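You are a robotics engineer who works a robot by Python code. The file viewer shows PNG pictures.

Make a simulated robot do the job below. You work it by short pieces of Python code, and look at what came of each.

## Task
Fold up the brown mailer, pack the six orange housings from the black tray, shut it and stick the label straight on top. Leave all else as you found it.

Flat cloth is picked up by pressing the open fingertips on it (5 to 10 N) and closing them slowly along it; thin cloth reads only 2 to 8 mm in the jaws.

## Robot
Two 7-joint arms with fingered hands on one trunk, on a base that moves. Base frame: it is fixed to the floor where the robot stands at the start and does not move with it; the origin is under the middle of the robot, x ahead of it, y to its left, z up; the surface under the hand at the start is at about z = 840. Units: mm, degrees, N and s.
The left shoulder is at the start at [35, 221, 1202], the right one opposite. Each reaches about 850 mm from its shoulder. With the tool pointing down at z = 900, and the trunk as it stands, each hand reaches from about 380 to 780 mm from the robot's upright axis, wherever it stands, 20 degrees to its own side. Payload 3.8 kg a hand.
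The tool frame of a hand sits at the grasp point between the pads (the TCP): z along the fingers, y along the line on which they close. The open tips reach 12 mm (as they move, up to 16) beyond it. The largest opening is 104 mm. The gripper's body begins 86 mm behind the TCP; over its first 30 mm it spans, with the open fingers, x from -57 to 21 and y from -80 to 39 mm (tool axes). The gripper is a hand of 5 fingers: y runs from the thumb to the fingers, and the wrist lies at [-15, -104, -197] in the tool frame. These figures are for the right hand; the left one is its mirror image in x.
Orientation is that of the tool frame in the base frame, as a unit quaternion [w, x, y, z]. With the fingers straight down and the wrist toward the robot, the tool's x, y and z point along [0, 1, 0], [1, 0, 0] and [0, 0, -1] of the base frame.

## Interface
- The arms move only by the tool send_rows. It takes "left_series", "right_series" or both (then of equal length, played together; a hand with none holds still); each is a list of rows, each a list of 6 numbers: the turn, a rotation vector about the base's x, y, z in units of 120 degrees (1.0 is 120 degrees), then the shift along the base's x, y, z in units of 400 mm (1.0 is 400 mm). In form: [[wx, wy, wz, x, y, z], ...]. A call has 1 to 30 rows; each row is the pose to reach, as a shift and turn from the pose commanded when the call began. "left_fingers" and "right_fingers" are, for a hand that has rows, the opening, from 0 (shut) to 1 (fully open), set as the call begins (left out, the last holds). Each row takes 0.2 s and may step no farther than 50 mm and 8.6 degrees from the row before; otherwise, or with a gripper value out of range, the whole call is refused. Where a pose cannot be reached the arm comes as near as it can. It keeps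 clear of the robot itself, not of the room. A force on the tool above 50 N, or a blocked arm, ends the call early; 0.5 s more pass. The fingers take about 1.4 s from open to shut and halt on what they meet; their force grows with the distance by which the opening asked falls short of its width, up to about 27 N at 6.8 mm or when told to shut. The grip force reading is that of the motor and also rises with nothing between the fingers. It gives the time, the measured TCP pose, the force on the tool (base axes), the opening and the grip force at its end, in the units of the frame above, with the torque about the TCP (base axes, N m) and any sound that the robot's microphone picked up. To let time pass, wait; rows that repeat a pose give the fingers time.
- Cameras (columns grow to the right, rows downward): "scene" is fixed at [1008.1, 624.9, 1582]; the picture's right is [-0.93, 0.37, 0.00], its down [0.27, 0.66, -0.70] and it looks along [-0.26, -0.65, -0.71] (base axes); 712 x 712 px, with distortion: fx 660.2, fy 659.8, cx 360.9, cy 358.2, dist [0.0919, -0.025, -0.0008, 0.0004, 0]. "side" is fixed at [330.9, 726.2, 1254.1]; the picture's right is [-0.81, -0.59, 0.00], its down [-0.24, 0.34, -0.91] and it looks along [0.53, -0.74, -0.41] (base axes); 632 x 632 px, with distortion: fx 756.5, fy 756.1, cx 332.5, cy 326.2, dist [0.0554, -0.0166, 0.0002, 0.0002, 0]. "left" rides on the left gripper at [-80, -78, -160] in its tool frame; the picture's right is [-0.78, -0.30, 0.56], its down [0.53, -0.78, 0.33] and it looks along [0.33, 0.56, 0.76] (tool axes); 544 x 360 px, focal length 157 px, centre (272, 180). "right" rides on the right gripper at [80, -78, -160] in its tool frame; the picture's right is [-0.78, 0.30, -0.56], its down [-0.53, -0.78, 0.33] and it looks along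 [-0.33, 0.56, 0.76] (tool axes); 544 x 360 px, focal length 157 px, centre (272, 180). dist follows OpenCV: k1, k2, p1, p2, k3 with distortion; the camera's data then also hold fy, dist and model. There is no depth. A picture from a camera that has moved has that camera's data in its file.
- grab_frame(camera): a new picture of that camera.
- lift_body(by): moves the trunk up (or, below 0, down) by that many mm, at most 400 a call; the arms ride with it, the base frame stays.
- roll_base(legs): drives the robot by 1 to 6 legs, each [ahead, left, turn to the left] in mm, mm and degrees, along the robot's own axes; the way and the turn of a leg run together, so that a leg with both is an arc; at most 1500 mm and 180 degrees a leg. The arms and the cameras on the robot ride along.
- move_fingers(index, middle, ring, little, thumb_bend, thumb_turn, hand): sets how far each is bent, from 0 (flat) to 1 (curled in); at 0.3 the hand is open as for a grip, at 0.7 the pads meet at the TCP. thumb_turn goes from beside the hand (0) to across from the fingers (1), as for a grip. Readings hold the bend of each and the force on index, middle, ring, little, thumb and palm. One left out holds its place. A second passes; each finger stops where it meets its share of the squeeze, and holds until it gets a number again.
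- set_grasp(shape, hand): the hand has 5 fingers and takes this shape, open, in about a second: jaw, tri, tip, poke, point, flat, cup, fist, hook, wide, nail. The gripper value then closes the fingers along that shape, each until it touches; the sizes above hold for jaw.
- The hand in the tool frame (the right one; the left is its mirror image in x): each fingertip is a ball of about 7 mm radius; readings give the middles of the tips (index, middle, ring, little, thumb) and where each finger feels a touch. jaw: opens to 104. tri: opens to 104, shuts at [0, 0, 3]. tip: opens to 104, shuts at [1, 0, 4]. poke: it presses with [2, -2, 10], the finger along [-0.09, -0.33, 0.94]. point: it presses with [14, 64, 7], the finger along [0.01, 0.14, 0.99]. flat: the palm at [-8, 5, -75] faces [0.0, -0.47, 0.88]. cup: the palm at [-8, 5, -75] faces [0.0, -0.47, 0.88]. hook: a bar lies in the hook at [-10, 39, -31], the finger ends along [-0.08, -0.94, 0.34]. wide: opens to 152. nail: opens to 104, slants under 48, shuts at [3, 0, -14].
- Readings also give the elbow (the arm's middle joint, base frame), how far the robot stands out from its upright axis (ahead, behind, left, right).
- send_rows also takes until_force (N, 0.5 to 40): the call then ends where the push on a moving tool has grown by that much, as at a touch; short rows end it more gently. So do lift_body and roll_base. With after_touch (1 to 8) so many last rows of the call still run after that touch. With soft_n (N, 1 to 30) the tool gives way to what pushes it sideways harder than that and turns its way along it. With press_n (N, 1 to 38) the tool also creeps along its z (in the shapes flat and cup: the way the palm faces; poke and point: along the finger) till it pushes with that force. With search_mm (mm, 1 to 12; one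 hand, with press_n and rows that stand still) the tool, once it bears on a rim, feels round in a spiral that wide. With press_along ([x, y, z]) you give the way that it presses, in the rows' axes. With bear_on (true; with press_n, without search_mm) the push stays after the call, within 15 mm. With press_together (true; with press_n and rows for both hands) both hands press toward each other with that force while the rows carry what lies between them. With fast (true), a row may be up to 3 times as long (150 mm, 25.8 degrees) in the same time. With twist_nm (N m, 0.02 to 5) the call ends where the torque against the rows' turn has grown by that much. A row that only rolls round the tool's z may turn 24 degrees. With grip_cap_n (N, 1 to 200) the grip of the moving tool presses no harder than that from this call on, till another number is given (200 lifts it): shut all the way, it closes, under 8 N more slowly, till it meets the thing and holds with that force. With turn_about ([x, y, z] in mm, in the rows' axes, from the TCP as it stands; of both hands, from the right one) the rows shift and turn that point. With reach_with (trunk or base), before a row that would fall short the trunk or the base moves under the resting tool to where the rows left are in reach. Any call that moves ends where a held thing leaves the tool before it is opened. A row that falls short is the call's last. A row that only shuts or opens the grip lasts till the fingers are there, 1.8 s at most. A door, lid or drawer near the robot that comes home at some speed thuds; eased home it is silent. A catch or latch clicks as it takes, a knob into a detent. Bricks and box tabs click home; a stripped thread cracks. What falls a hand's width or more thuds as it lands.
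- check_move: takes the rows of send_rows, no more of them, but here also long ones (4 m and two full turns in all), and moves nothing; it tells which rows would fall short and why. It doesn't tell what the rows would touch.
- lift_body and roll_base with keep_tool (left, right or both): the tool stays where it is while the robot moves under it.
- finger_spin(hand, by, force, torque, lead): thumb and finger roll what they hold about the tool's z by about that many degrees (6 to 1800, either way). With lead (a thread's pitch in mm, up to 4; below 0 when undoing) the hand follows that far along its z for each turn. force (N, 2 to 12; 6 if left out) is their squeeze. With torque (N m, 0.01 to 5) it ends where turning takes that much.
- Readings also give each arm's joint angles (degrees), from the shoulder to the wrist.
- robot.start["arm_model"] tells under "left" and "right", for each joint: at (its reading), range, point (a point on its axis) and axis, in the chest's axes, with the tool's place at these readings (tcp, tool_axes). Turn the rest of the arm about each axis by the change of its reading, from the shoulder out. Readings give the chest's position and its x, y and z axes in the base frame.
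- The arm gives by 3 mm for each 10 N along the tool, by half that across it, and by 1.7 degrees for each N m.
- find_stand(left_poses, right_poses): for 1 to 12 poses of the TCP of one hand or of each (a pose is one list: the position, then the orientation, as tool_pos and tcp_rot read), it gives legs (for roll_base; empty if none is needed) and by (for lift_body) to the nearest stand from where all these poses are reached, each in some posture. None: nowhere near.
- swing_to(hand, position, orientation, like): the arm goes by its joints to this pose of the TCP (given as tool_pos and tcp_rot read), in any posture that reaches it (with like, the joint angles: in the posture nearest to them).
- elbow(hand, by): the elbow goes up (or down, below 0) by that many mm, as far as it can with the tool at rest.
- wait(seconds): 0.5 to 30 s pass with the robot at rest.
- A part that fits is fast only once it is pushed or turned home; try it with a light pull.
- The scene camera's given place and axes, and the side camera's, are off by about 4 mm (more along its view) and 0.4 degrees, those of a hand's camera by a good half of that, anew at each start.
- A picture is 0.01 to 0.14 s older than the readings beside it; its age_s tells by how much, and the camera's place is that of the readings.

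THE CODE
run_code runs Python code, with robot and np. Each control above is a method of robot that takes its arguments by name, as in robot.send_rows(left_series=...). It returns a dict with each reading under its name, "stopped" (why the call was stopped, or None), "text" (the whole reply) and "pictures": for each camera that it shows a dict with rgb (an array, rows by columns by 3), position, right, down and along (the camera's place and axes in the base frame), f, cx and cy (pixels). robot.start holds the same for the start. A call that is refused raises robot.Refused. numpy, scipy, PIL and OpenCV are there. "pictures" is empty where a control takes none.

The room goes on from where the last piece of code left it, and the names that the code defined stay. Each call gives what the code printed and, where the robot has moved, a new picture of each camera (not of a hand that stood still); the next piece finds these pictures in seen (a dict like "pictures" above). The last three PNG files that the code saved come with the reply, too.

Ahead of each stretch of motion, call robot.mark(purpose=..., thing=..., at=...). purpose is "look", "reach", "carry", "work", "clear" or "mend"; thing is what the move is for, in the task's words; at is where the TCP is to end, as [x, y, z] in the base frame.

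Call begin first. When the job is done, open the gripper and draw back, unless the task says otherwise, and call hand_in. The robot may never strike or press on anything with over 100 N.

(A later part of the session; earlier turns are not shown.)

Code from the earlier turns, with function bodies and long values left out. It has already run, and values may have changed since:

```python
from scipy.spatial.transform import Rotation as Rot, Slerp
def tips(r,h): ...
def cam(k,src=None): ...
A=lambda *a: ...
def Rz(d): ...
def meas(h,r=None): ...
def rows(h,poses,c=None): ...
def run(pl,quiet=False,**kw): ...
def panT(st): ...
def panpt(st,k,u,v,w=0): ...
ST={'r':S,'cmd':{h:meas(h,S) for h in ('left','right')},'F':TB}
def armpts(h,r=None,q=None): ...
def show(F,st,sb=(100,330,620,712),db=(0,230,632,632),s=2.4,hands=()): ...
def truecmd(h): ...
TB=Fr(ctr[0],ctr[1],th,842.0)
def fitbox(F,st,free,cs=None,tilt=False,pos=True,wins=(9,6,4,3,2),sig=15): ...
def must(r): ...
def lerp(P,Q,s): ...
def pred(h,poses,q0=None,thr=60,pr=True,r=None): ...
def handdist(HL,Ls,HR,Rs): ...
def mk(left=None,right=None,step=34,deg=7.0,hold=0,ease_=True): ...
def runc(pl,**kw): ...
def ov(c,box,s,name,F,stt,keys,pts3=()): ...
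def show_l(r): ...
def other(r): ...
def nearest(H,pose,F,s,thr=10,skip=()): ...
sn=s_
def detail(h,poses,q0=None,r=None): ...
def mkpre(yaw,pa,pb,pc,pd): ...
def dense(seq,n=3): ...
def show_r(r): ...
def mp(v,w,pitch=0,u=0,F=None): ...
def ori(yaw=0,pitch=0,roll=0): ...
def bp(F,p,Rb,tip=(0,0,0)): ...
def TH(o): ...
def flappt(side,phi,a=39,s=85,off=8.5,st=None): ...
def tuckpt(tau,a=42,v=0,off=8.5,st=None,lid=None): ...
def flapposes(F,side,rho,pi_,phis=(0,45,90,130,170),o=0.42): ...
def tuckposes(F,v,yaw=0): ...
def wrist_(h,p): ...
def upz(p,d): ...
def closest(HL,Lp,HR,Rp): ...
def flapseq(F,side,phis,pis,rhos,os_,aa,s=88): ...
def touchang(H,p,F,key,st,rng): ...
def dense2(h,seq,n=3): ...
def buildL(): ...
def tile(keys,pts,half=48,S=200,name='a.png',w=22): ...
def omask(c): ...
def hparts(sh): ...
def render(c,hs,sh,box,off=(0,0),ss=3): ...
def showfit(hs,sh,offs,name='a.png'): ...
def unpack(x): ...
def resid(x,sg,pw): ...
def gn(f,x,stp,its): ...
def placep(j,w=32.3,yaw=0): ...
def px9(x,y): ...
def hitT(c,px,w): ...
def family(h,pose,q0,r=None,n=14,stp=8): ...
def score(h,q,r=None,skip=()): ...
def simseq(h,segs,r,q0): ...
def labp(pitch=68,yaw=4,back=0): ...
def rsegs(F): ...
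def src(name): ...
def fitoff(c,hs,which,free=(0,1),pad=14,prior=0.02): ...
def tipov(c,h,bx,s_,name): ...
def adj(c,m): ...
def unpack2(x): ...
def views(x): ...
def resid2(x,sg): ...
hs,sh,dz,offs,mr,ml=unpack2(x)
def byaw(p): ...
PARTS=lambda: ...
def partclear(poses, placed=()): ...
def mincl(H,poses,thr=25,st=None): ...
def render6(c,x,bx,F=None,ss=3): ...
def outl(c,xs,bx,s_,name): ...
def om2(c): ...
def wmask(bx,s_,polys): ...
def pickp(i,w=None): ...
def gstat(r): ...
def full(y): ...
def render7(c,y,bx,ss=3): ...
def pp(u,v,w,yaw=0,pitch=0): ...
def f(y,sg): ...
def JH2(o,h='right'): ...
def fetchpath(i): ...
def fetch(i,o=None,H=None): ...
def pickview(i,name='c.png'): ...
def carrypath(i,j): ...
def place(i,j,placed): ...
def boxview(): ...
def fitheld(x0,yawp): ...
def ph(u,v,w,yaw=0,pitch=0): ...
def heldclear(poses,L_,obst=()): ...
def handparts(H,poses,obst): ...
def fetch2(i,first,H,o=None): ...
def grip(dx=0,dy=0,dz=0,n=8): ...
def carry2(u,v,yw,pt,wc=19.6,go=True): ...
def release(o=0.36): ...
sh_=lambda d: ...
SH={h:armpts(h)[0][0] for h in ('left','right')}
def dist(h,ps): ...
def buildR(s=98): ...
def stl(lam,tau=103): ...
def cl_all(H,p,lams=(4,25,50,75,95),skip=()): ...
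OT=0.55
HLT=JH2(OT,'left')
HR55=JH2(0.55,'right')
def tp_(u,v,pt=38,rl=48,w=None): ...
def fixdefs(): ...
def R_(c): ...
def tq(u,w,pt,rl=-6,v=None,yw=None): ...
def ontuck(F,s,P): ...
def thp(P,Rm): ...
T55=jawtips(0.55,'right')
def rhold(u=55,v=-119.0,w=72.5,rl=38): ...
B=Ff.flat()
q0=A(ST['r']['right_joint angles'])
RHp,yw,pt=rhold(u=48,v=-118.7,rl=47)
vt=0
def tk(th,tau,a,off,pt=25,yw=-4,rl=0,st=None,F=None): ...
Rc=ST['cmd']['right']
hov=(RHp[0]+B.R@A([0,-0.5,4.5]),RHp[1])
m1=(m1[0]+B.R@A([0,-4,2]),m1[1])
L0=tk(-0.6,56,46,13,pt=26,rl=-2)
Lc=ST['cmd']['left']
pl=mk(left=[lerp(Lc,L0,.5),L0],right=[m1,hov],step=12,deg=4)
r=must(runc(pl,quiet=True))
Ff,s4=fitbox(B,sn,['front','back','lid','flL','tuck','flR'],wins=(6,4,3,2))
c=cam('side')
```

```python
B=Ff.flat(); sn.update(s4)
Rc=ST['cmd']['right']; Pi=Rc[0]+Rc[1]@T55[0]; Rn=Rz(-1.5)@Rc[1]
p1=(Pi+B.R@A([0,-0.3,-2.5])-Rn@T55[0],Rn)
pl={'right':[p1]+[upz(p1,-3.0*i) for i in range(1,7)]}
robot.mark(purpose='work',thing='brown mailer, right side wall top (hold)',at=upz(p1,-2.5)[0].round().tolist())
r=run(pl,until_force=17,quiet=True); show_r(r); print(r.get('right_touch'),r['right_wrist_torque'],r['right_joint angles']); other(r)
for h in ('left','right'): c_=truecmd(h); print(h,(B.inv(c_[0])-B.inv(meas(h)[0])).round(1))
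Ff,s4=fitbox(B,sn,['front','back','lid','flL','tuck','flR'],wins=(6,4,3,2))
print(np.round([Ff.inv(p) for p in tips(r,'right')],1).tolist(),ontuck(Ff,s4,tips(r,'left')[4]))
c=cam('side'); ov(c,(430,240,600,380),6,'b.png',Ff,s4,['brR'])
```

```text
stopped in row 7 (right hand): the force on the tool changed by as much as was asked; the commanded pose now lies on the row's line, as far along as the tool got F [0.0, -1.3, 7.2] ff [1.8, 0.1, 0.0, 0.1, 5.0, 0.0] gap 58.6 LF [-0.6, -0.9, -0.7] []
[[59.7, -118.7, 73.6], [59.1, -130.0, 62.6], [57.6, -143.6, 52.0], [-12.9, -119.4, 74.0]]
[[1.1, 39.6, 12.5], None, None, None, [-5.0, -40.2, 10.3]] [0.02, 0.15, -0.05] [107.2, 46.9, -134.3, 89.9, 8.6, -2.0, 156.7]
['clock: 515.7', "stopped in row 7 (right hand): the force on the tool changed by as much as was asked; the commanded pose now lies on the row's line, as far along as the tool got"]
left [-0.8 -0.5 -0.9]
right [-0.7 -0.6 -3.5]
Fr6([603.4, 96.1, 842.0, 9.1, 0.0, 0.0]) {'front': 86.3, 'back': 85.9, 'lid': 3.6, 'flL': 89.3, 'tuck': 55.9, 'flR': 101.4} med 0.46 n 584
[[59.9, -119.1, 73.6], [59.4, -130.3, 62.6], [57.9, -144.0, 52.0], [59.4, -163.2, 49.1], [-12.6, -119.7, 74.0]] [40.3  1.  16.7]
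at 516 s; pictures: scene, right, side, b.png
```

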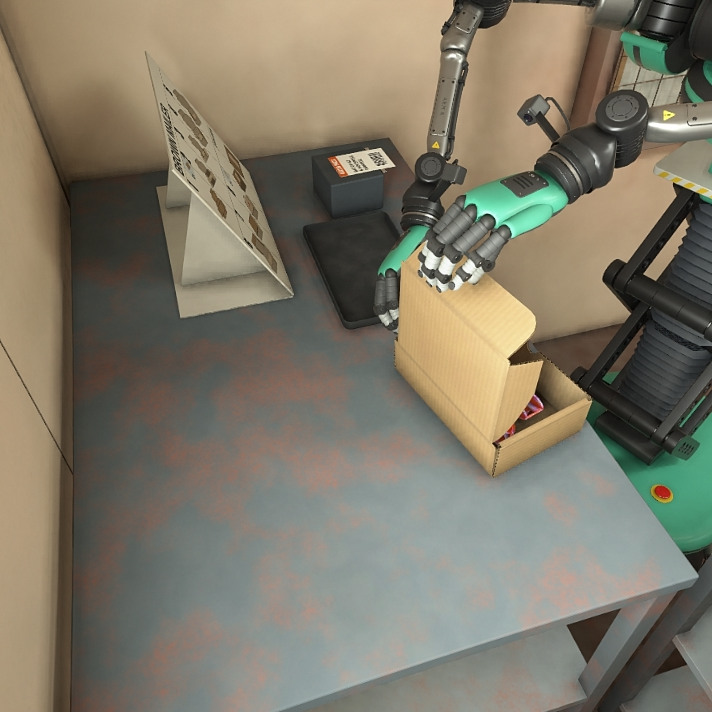

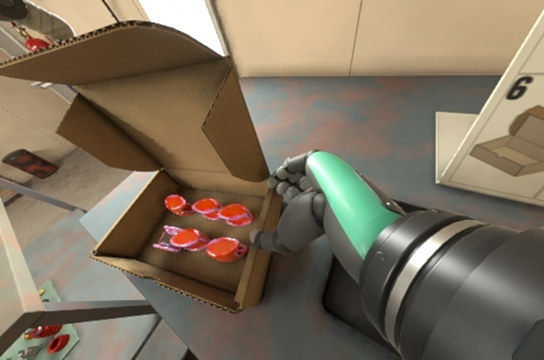

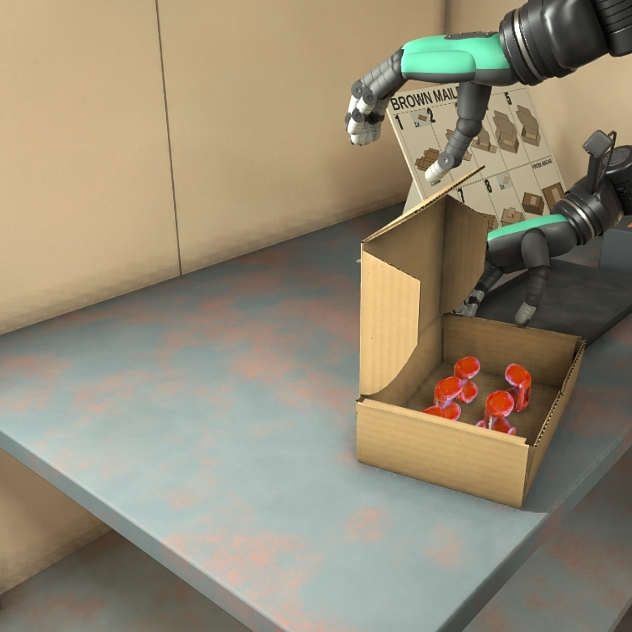

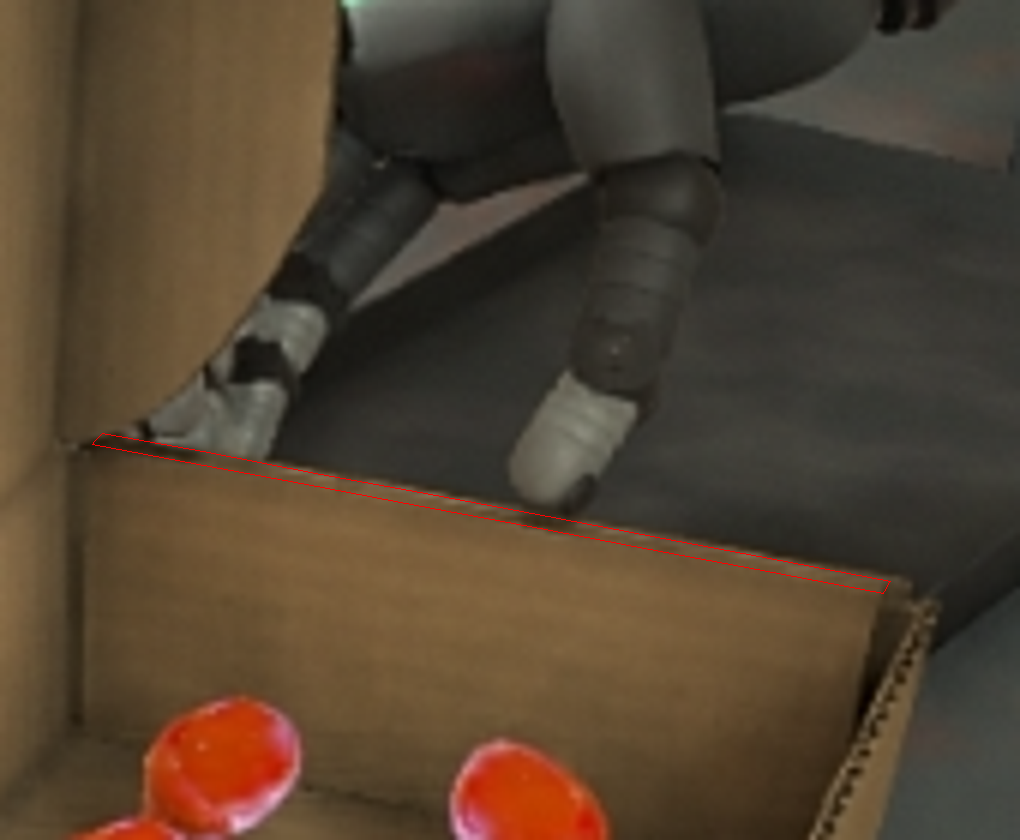

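```python
B=Ff.flat(); sn.update(s4)
cl=[tk(0,56,46,9.8,26,rl=-1),tk(15,61,46,9.0),tk(30,68,45,8.7),tk(43,77,44,8.1),tk(52,86,42.5,7.5),tk(59,94,41,6.8)]
pl=mk(left=cl,step=[6,16,19,19,16,12],deg=5); n=len(pl['left'])
Rc=ST['cmd']['right']; Rn=Rot.from_rotvec(B.R@A([0,np.radians(0.8),0])).as_matrix()@Rc[1]; Rp=(Rc[0]+[0,0,-6.0],Rn)
print(B.inv(Rp[0]+Rp[1]@T55[0])-B.inv(Rc[0]+Rc[1]@T55[0]))
pl['right']=[lerp(Rc,Rp,.5)]+[Rp]*(n-1)
print(n,handdist(HLT,cl,HR55,[Rp]*6),dist('left',cl)); pred('left',cl)
print([nearest(HLT,p,B,dict(sn,lid=th+90-sn['back'],tuck=ta),thr=14) for p,th,ta in zip(cl[3:],(43,52,59),(77,86,94))])
robot.mark(purpose='work',thing='brown mailer, lid',at=cl[-1][0].round().tolist())
r=runc(pl,quiet=True); show_l(r); show_r(r); print(r.get('left_touch')); other(r)
Ff,s4=fitbox(B,dict(sn,lid=63,tuck=93),['front','back','lid','flL','tuck'],wins=(14,9,6,4,3,2))
print('centre',ontuck(Ff,s4,tips(r,'left')[4]),(Ff.R.T@A(r['left_force'])).round(1),(Ff.R.T@A(r['right_force'])).round(1),panpt(s4,'tuck',346.5,0,0))
a,b=show(Ff,s4,sb=(330,230,650,520),db=(330,230,632,530),s=3)
c=cam('left'); ov(c,(170,150,420,340),4,'c.png',Ff,s4,['tuck','front'])
```

```text
[-0.  -0.  -6.5]
16 [124, 121, 123, 125, 126, 117] [521, 477, 438, 418, 415, 419]
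  left q_end [109, 23, -122, 106, 23, -56, 107] margin [50, 37, 25, 37, 111, 59, 65] {}
[{'thumbD-tuck': -0.8}, {'indexD-lid': 13.7, 'thumbD-tuck': -1.4}, {'indexD-lid': 9.7, 'middleD-lid': 10.0, 'ringD-lid': 13.7, 'thumbM-tuck': 13.8, 'thumbD-tuck': -2.1}]
None F [0.3, -0.3, -0.9] ff [0.0, 0.1, 0.0, 0.1, 0.1, 0.0] gap 58.6 []
[[-5.1, -11.6, 136.7], [-4.8, 5.0, 137.4], [-3.8, 21.3, 141.2], [-71.4, -1.3, 108.4]]
None F [0.3, -2.5, 14.7] ff [4.9, 0.0, 0.0, 0.1, 10.5, 0.0] gap 57.3 LF [0.3, -0.3, -0.9] []
[[59.3, -119.0, 71.5], [58.9, -130.2, 60.2], [57.3, -143.9, 49.6], [-12.9, -119.5, 72.4]]
None
['clock: 520.3']
Fr6([603.4, 96.4, 842.0, 8.9, 0.0, 0.0]) {'front': 86.6, 'back': 84.8, 'lid': 65.8, 'flL': 84.8, 'tuck': 106.9} med 0.45 n 370
centre [33.7 -1.8 16.9] [ 0.2 -0.3 -0.9] [-0.1 -2.5 14.7] [-59.92   0.    82.01]
at 520 s; pictures: scene, left, side, a.png, b.png, c.png
```

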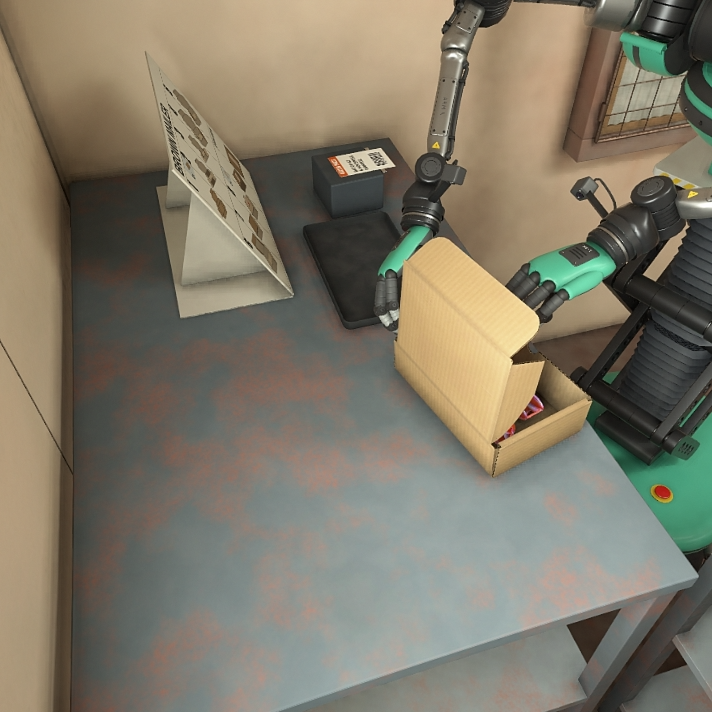

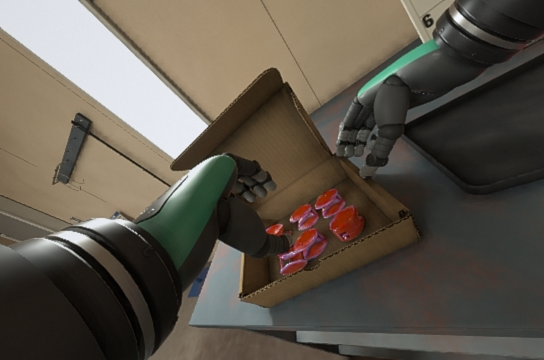

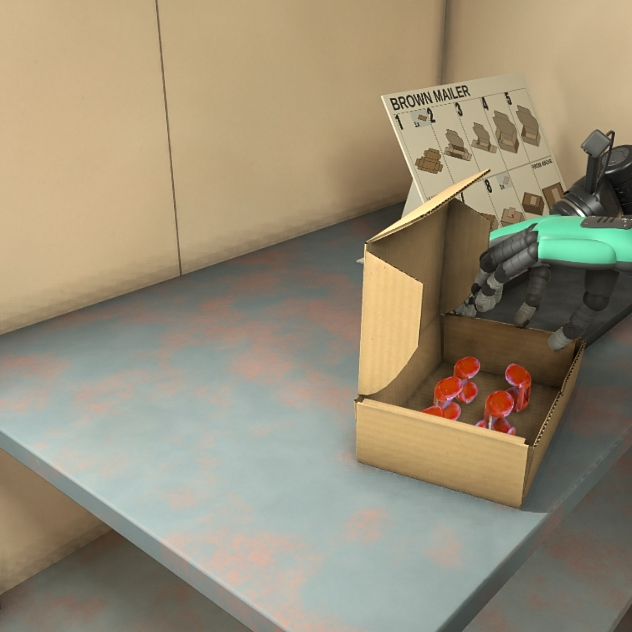

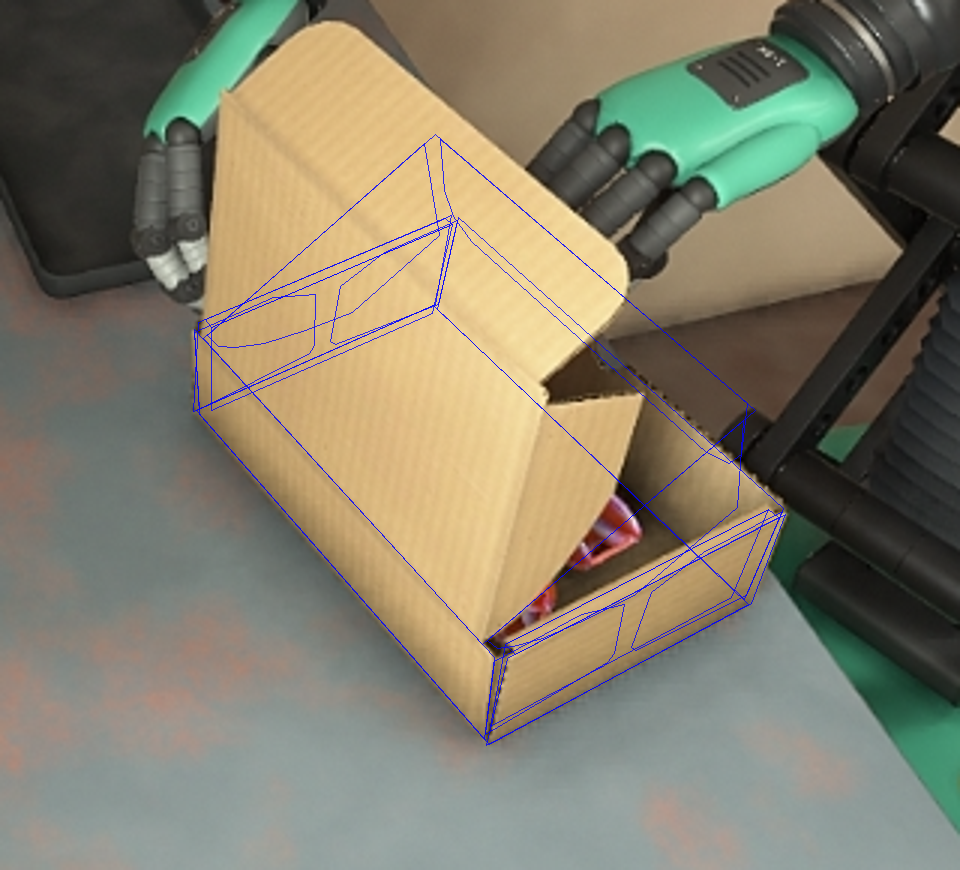

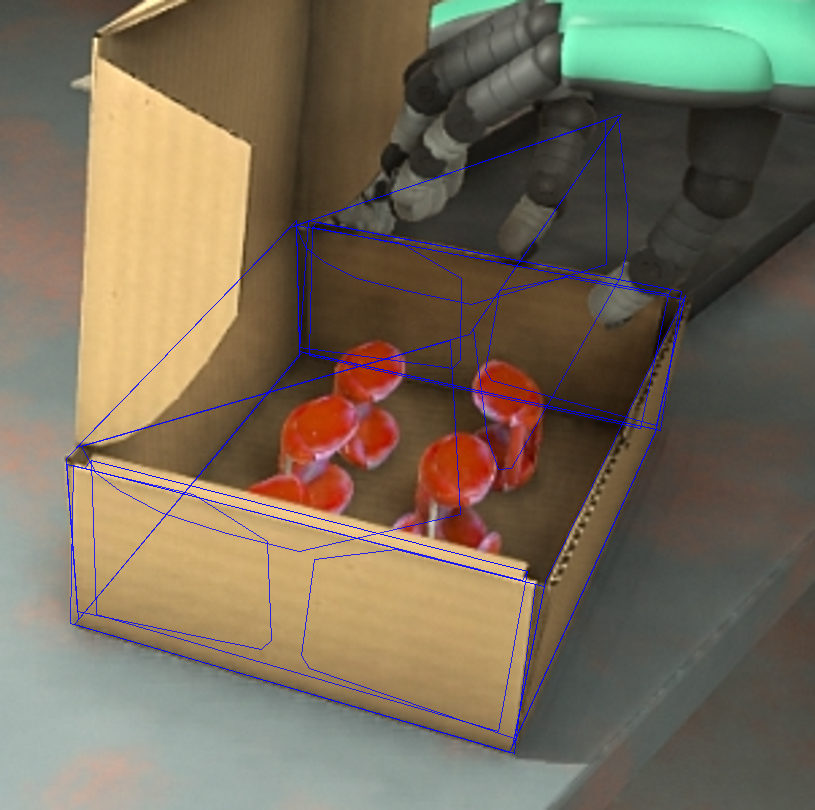

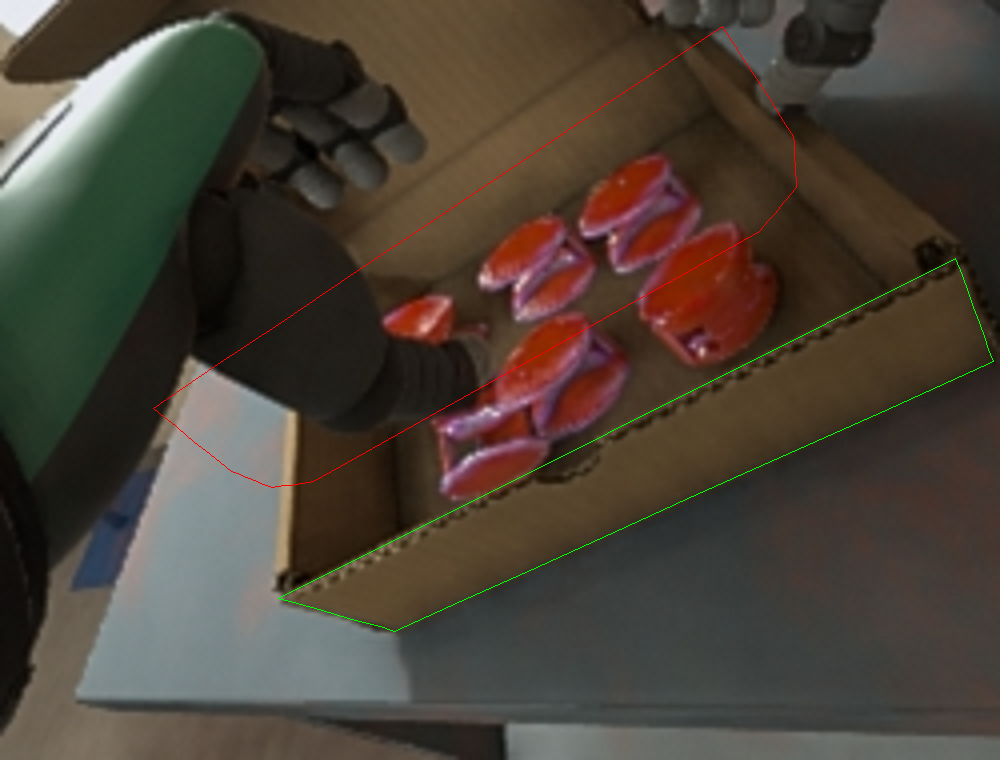

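```python
Ff,s4=fitbox(B,dict(sn,lid=7,tuck=58),['front','back','lid','flL','tuck','flR'],wins=(9,6,4,3,2))
B=Ff.flat(); sn.update(s4)
a,b=show(B,sn,sb=(330,170,650,500),db=(300,100,632,530),s=2.5)
def lidst(th,tau=None,st=None):
    st=dict(st or sn); st['lid']=th+90-st['back']
    if tau is not None: st['tuck']=tau
    return st
def FM(o): return A([2.5,7+52*o,3.8])   # between index and middle tips, left hand
def cg(th,b,pitch,o,off=8.3,v=0,yw=0,st=None,F=None):
    return bp(F or B,panpt(lidst(th,st=st),'lid',289.5-b,v,-off),ori(yw,pitch,0),FM(o))
H80=JH2(0.8,'left')
def ft(u,w,pt,yw=0): return bp(B,[u,0,w],ori(yw,pt,0),FM(.8))
th0=sn['lid']+sn['back']-90; print(th0,panpt(sn,'tuck',289.5,0,0),panpt(sn,'tuck',346.5,0,0))
appr=[ft(-8,205,22,-3),ft(18,266,17,-1),ft(62,266,12),ft(90,232,8),cg(th0,21,7,.8,off=12)]
swing=[cg(15,23,6,.8),cg(30,26,4,.8),cg(45,28,2,.8),cg(60,30,1.5,.8)]
pl=mk(left=appr,step=[36,34,28,24,14],deg=6)
print(len(pl['left']),[mincl(H80,[p],st=sn) for p in pl['left']])
for th,p in zip((15,30,45,60),swing): print(th,nearest(H80,p,B,lidst(th),thr=14))
print(dist('left',appr+swing),handdist(H80,appr+swing,HR55,[ST['cmd']['right']]*9)); pred('left',appr+swing)
for th,ang,o,ta in ((60,31.5,.58,58),(62,44,.49,80),(65,54,.41,97),(70,54,.41,97),(75,54,.41,97)):
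    p=cg(th,30,ang-90+th,o); H=JH2(o,'left')
    t=next(a for a in range(130,30,-1) if min([v for k,v in nearest(H,p,B,lidst(th,a),thr=3).items() if k.endswith('tuck') and k.startswith('thumb')]+[3])<=0)
    s=lidst(th,t); print(th,t,ontuck(B,s,p[0]+p[1]@TH(o)),B.inv(p[0]+p[1]@TH(o)).round(1),panpt(s,'tuck',346.5,0,0).round(1),nearest(H,p,B,s,thr=6))
```

```text
Fr6([603.5, 96.3, 842.0, 9.0, 0.0, 0.0]) {'front': 86.4, 'back': 84.7, 'lid': 6.9, 'flL': 89.7, 'tuck': 57.6, 'flR': 100.6} med 0.41 n 572
1.553565977555678 [ 78.42   0.   213.57] [ 29.46   0.   242.77]
12 [('', 25), ('', 25), ('', 25), ('middleD-tuck', 13.7), ('middleD-tuck', 16.6), ('middleD-tuck', 21.4), ('middleD-tuck', 24.7), ('middleD-tuck', 16.4), ('middleD-lid', 7.0), ('indexD-lid', 4.1), ('littleD-lid', 2.7), ('littleD-lid', 1.1)]
15 {'indexM-lid': 8.5, 'indexD-lid': 0.5, 'middleM-lid': 9.1, 'middleD-lid': 0.4, 'ringM-lid': 9.6, 'ringD-lid': 2.0, 'littleM-lid': 10.8, 'littleD-lid': 2.8, 'indexM-tuck': 9.4, 'indexD-tuck': 9.9, 'middleM-tuck': 10.6, 'middleD-tuck': 11.2, 'ringM-tuck': 10.0, 'ringD-tuck': 9.9, 'littleM-tuck': 10.8, 'littleD-tuck': 2.9}
30 {'indexM-lid': 13.2, 'indexD-lid': 0.7, 'middleM-lid': 13.1, 'middleD-lid': 0.3, 'ringD-lid': 3.0, 'littleD-lid': 8.9, 'littleD-tuck': 10.0, 'thumbM-tuck': 12.0}
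45 {'indexD-lid': 0.8, 'middleD-lid': 0.3, 'ringD-lid': 3.7, 'thumbM-tuck': 12.6, 'thumbD-tuck': 8.3}
60 {'indexD-lid': 0.9, 'middleD-lid': 0.2, 'ringD-lid': 4.2}
[401, 442, 499, 535, 537, 508, 485, 467, 452] [137, 153, 142, 117, 89, 93, 97, 99, 99]
  left q_end [116, 20, -119, 98, 67, -54, 81] margin [45, 34, 28, 33, 87, 58, 73] {}
60 51 [45.2 -2.5  8.4] [-91.8  -2.5 130.7] [-99.8   0.  118.7] {'indexD-lid': 0.7, 'middleD-lid': 0.2, 'ringD-lid': 4.2, 'thumbD-tuck': -0.5}
62 76 [39.9 -2.5  8.9] [-82.5  -2.5 110.9] [-87.2   0.   92.2] {'indexD-lid': 0.6, 'middleD-lid': 0.3, 'ringD-lid': 3.8, 'thumbD-tuck': 0.0}
65 96 [36.9 -2.5  8.8] [-72.9  -2.5  95.6] [-71.1   0.   73.7] {'indexD-lid': 0.5, 'middleD-lid': 0.3, 'ringD-lid': 3.4, 'thumbD-tuck': -0.1}
70 96 [36.9 -2.5  8.8] [-75.   -2.5  81.9] [-71.3   0.   60.3] {'indexD-lid': 0.5, 'middleD-lid': 0.3, 'ringD-lid': 3.4, 'thumbD-tuck': -0.1}
75 96 [36.9 -2.5  8.8] [-75.9  -2.5  68.1] [-70.4   0.   46.9] {'thumbD-front': -2.9, 'indexD-lid': 0.5, 'middleD-lid': 0.3, 'ringD-lid': 3.4, 'thumbD-tuck': -0.1}
at 520 s; pictures: a.png, b.png
```

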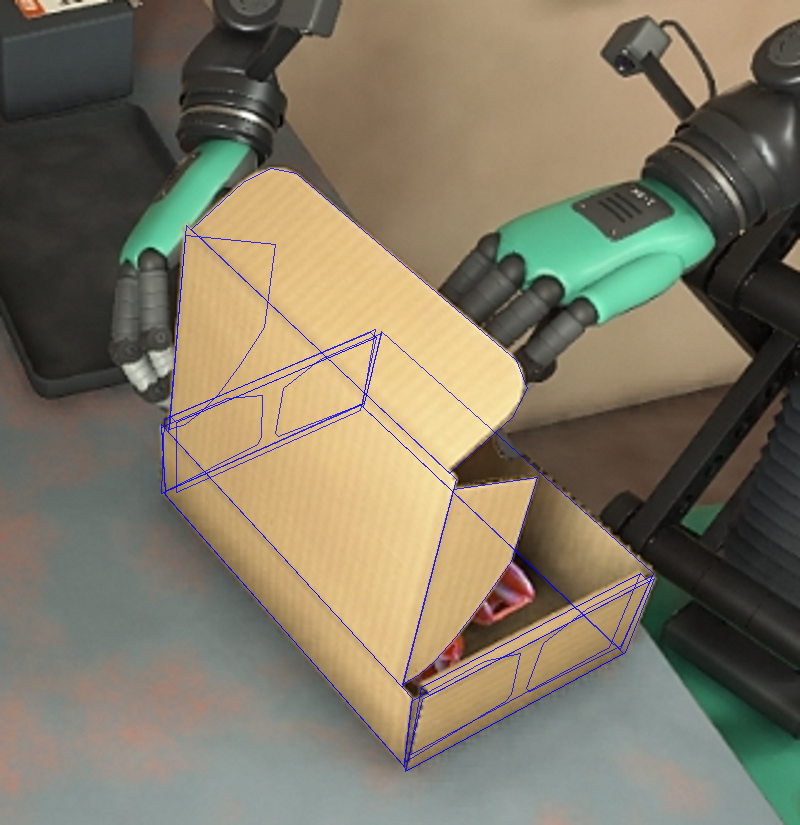

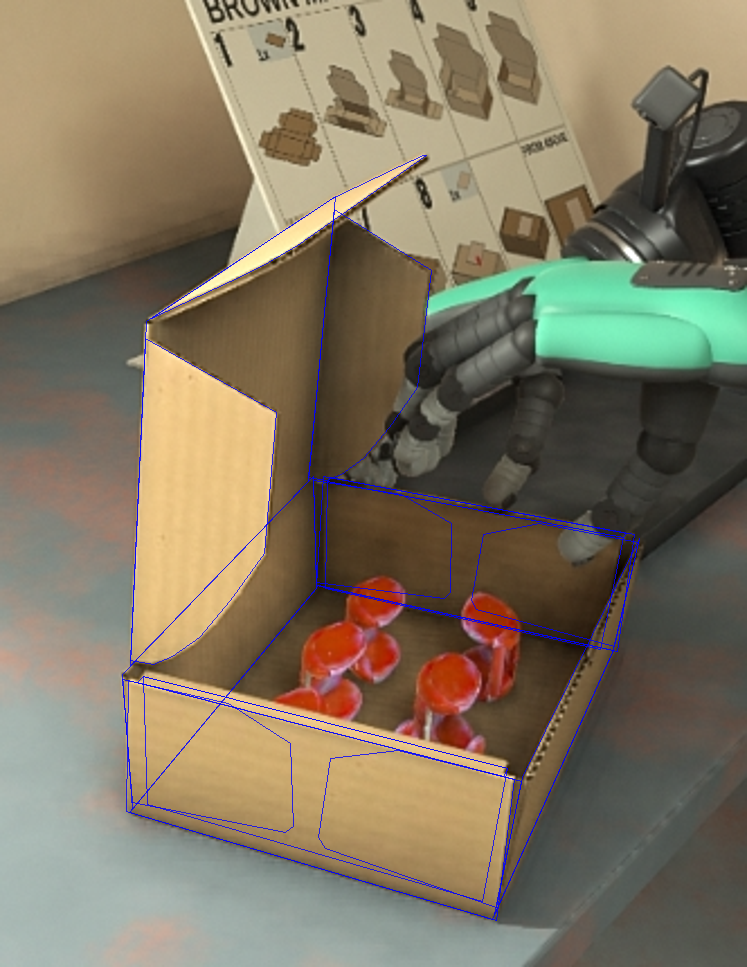

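```python
robot.mark(purpose='mend',thing='brown mailer, lid',at=appr[-1][0].round().tolist())
pl=mk(left=appr,step=[36,34,28,24,14],deg=6)
r=must(runc(pl,left_fingers=0.8,quiet=True)); show_l(r)
robot.mark(purpose='work',thing='brown mailer, lid',at=swing[-1][0].round().tolist())
r=run(mk(left=swing,step=12,deg=5,ease_=False),until_force=9,quiet=True); show_l(r); show_r(r); print(r.get('left_touch')); other(r)
Ff,s4=fitbox(B,lidst(60),['front','back','lid','flL','tuck'],wins=(9,6,4,3,2))
print('centre',ontuck(Ff,s4,tips(r,'left')[4]),(Ff.R.T@A(r['left_force'])).round(1),(Ff.R.T@A(r['right_force'])).round(1),panpt(s4,'tuck',346.5,0,0))
a,b=show(Ff,s4,sb=(350,230,650,520),db=(330,230,632,530),s=3)
c=cam('left'); ov(c,(170,150,420,340),4,'c.png',Ff,s4,['tuck','front'])
```

```text
None F [0.7, -0.1, 1.0] ff [0.0, 0.0, 0.0, 0.0, 0.0, 0.0] gap 85.4 []
[[91.7, -8.6, 191.2], [90.7, 7.2, 192.3], [91.0, 23.6, 195.1], [-6.6, -3.4, 180.9]]
None F [-0.3, 0.0, 2.2] ff [1.1, 0.7, 0.0, 0.0, 0.0, 0.1] gap 83.5 []
[[-15.1, -9.3, 131.2], [-15.3, 8.1, 130.5], [-14.7, 23.2, 133.7], [-113.1, -3.8, 128.3]]
None F [-0.5, -3.2, 15.1] ff [6.0, 0.0, 0.0, 0.0, 8.2, 0.0] gap 56.6 LF [-0.3, 0.0, 2.2] []
[[59.7, -119.9, 72.7], [57.9, -130.7, 59.7], [57.2, -145.3, 50.1], [-12.0, -120.1, 74.5]]
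[[-6.8, 45.7, 7.6], [10.9, 45.6, 8.0], None, None, None]
['clock: 528.6']
Fr6([603.4, 96.6, 842.0, 9.0, 0.0, 0.0]) {'front': 86.4, 'back': 91.3, 'lid': 55.1, 'flL': 89.8, 'tuck': 56.2} med 0.46 n 477
centre [66.5 -4.1  6.9] [-0.3  0.   2.2] [-1.  -3.1 15.1] [-101.61    0.    125.59]
at 529 s; pictures: scene, left, side, a.png, b.png, c.png
```

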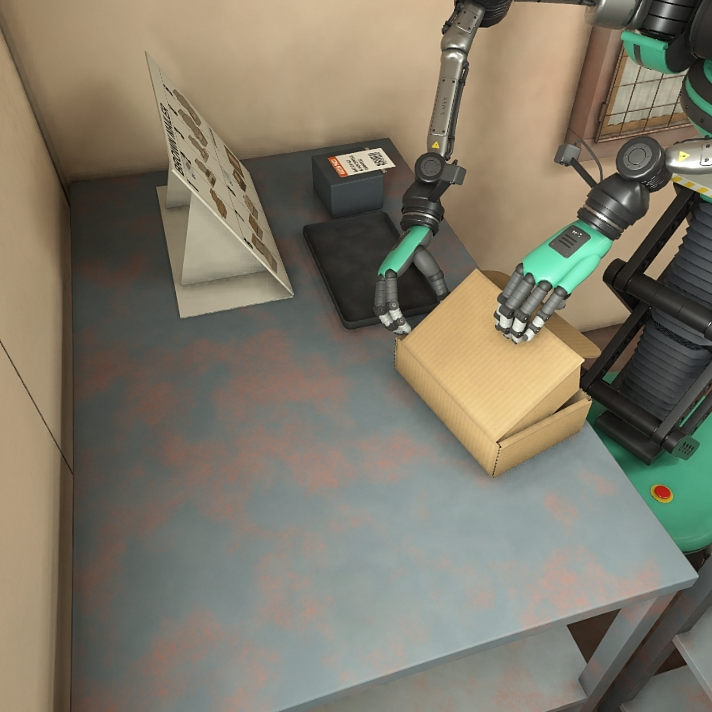

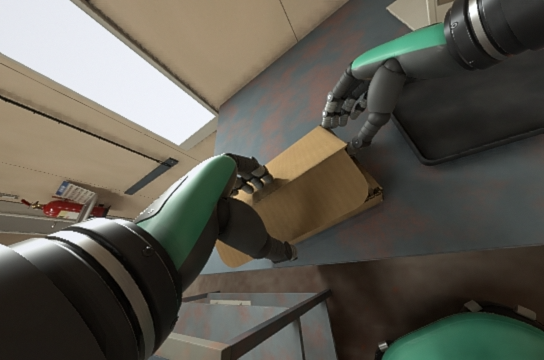

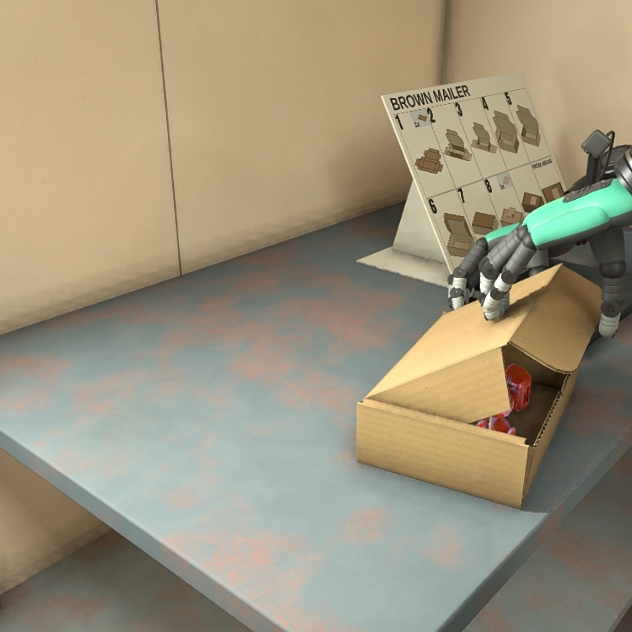

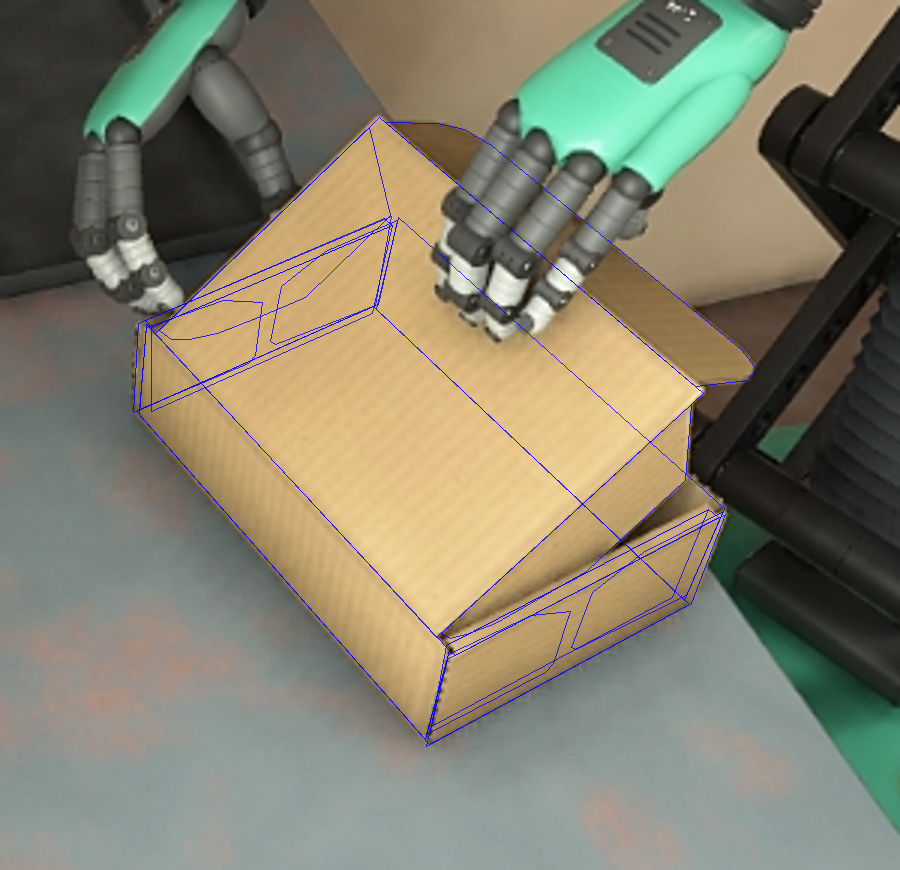

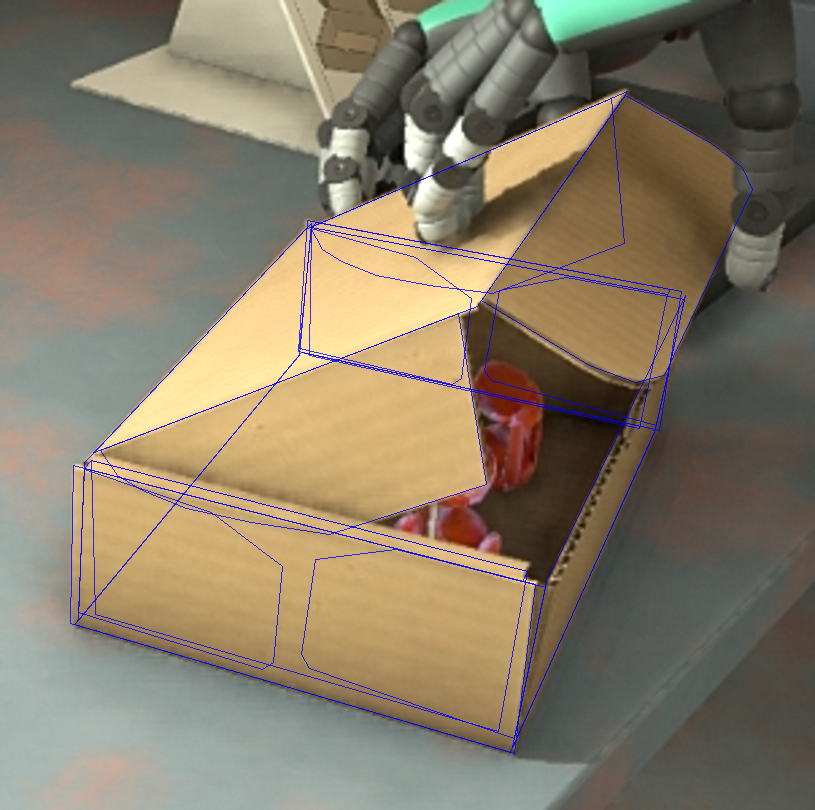

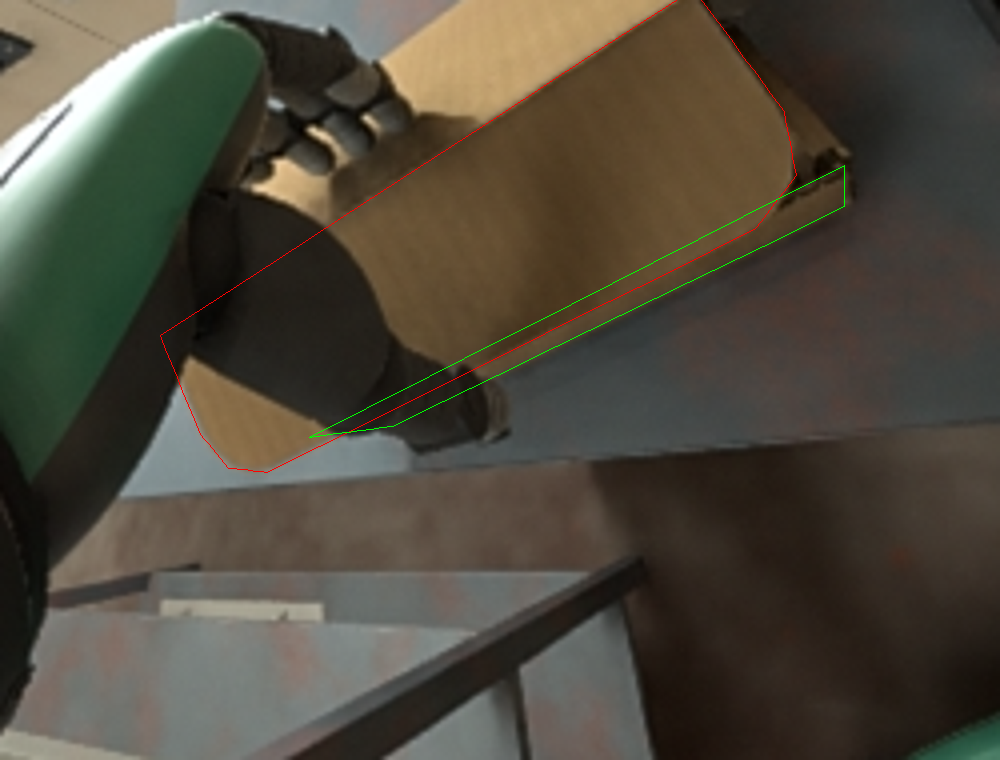

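```python
B=Ff.flat(); sn.update(s4); r=ST['r']
def onlid(F,s,P):
    Rm,tm=panT(s)['lid']; q=Rm.T@(F.inv(P)-tm); return np.round([289.5-q[0],q[1],-q[2]],1)
T=tips(r,'left'); print([onlid(B,sn,p) for p in T[:3]],onlid(B,sn,ST['cmd']['left'][0]+ST['cmd']['left'][1]@FM(.8)),panpt(sn,'lid',140.5,0,0),panpt(sn,'front',-140,0,0))
def ev(th,b,ang,o,back=None,off=7):
    st=dict(sn) if back is None else dict(sn,back=back)
    p=cg(th,b,ang-90+th,o,st=st,off=off); H=JH2(o,'left')
    t=next((a for a in range(135,30,-1) if min([v for k,v in nearest(H,p,B,lidst(th,a,st),thr=3).items() if k.endswith('tuck') and k.startswith('thumb')]+[3])<=0),30)
    s=lidst(th,t,st); print(th,'tau',t,ontuck(B,s,p[0]+p[1]@TH(o)),'thumb',B.inv(p[0]+p[1]@TH(o)).round(1),'edge',panpt(s,'tuck',346.5,0,0).round(1),{k:v for k,v in nearest(H,p,B,s,thr=6).items() if 'front' in k}); return p
for a_ in ((60,33,30,.6),(60,33,28,.58),(62,33,42,.5),(64,33,52,.41),(64,33,53,.38),(64,33,54,.35),(70,33,53,.38),(73,33,53,.38)): ev(*a_)
```

```text
[array([37.3, -9.5,  5.3]), array([37.5,  7.9,  4.6]), array([36.2, 23. ,  7.6])] [36.1 -0.2  4.6] [75.07  0.   64.88] [-80.47   0.    64.28]
60 tau 52 [45.4 -2.5  8.6] thumb [-99.3  -2.5 130.3] edge [-106.8    0.   118. ] {}
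60 tau 50 [42.7 -2.5  8.7] thumb [-97.1  -2.5 133. ] edge [-107.5    0.   119.9] {}
62 tau 77 [39.9 -2.5  8.9] thumb [-89.4  -2.5 110.6] edge [-93.9   0.   91.8] {}
64 tau 98 [36.8 -2.5  8.7] thumb [-78.5  -2.5  97.8] edge [-76.5   0.   76. ] {}
64 tau 103 [34.7 -2.5  8.8] thumb [-75.2  -2.5  98.3] edge [-71.7   0.   74.7] {}
64 tau 108 [32.8 -2.5  8.7] thumb [-72.   -2.5  98.9] edge [-66.8   0.   73.8] {}
70 tau 103 [34.7 -2.5  8.8] thumb [-77.9  -2.5  82.4] edge [-71.9   0.   59.3] {}
73 tau 103 [34.7 -2.5  8.8] thumb [-78.6  -2.5  74.4] edge [-71.4   0.   51.6] {'thumbD-front': 1.4}
at 529 s; pictures: none, as the robot has not moved
```

```python
rowsB=[cg(58,36,-5.5,.77,off=5),cg(59.5,36,-4,.68,off=5),cg(60,35.5,-1.5,.59,off=5),cg(60,35,0,.58,off=5)]
robot.mark(purpose='work',thing='brown mailer, tuck flap of the lid',at=cg(63.5,34,26.5,.36,off=5)[0].round().tolist())
r=must(runc({'left':rowsB},left_fingers=0.58,quiet=True)); show_l(r); print(r.get('left_touch'))
Ff,s4=fitbox(B,lidst(60,60),['back','lid','tuck'],wins=(9,6,4,3,2))
on=ontuck(Ff,s4,tips(r,'left')[4]); print('thumb on tuck',on,onlid(Ff,s4,tips(r,'left')[1]))
if 33<on[0]<50 and 2<on[2]<13:
    rowsC=[cg(th,34.5,ang-90+th,o,off=5) for th,ang,o in ((60.3,33,.55),(61,38,.49),(61.7,43,.43),(62.4,48,.38),(63,51.5,.36),(63.5,53,.36))]
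    r=must(runc({'left':rowsC},left_fingers=0.36,quiet=True)); show_l(r); show_r(r); print(r.get('left_touch')); other(r)
    Ff,s4=fitbox(B,lidst(63.5,100),['front','back','lid','tuck'],wins=(9,6,4,3,2))
print('centre',ontuck(Ff,s4,tips(r,'left')[4]),onlid(Ff,s4,tips(r,'left')[1]),(Ff.R.T@A(r['left_force'])).round(1),(Ff.R.T@A(r['right_force'])).round(1),panpt(s4,'tuck',346.5,0,0),panpt(s4,'front',-140,0,0))
c=cam('side'); ov(c,(440,250,632,480),4.5,'b.png',Ff,s4,['tuck','front','lid'])
c=cam('left'); ov(c,(190,150,440,340),4,'c.png',Ff,s4,['tuck','front'])
c=cam('right'); ov(c,(70,160,320,340),4,'d.png',Ff,s4,['tuck','front'])
```

```text
None F [0.3, 0.1, 1.8] ff [1.2, 0.3, 0.0, 0.1, 1.4, 0.0] gap 53.8 []
[[-22.4, -9.8, 126.6], [-19.8, 7.1, 127.0], [-20.3, 23.1, 130.6], [-86.5, -4.8, 128.4]]
[[-5.9, 31.6, 9.6], [12.0, 37.4, 11.2], None, None, [-0.8, -25.7, 9.4]]
Fr6([603.5, 96.6, 842.0, 9.0, 0.0, 0.0]) {'back': 91.5, 'lid': 59.1, 'tuck': 57.3} med 0.46 n 472
thumb on tuck [32.4 -4.8  6.3] [35.9  7.1  7.7]
centre [32.4 -4.8  6.3] [35.9  7.1  7.7] [0.3 0.1 1.8] [-1.4 -3.6 14.3] [-105.4     0.    111.28] [-80.47   0.    64.28]
at 530 s; pictures: scene, left, side, b.png, c.png, d.png
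```

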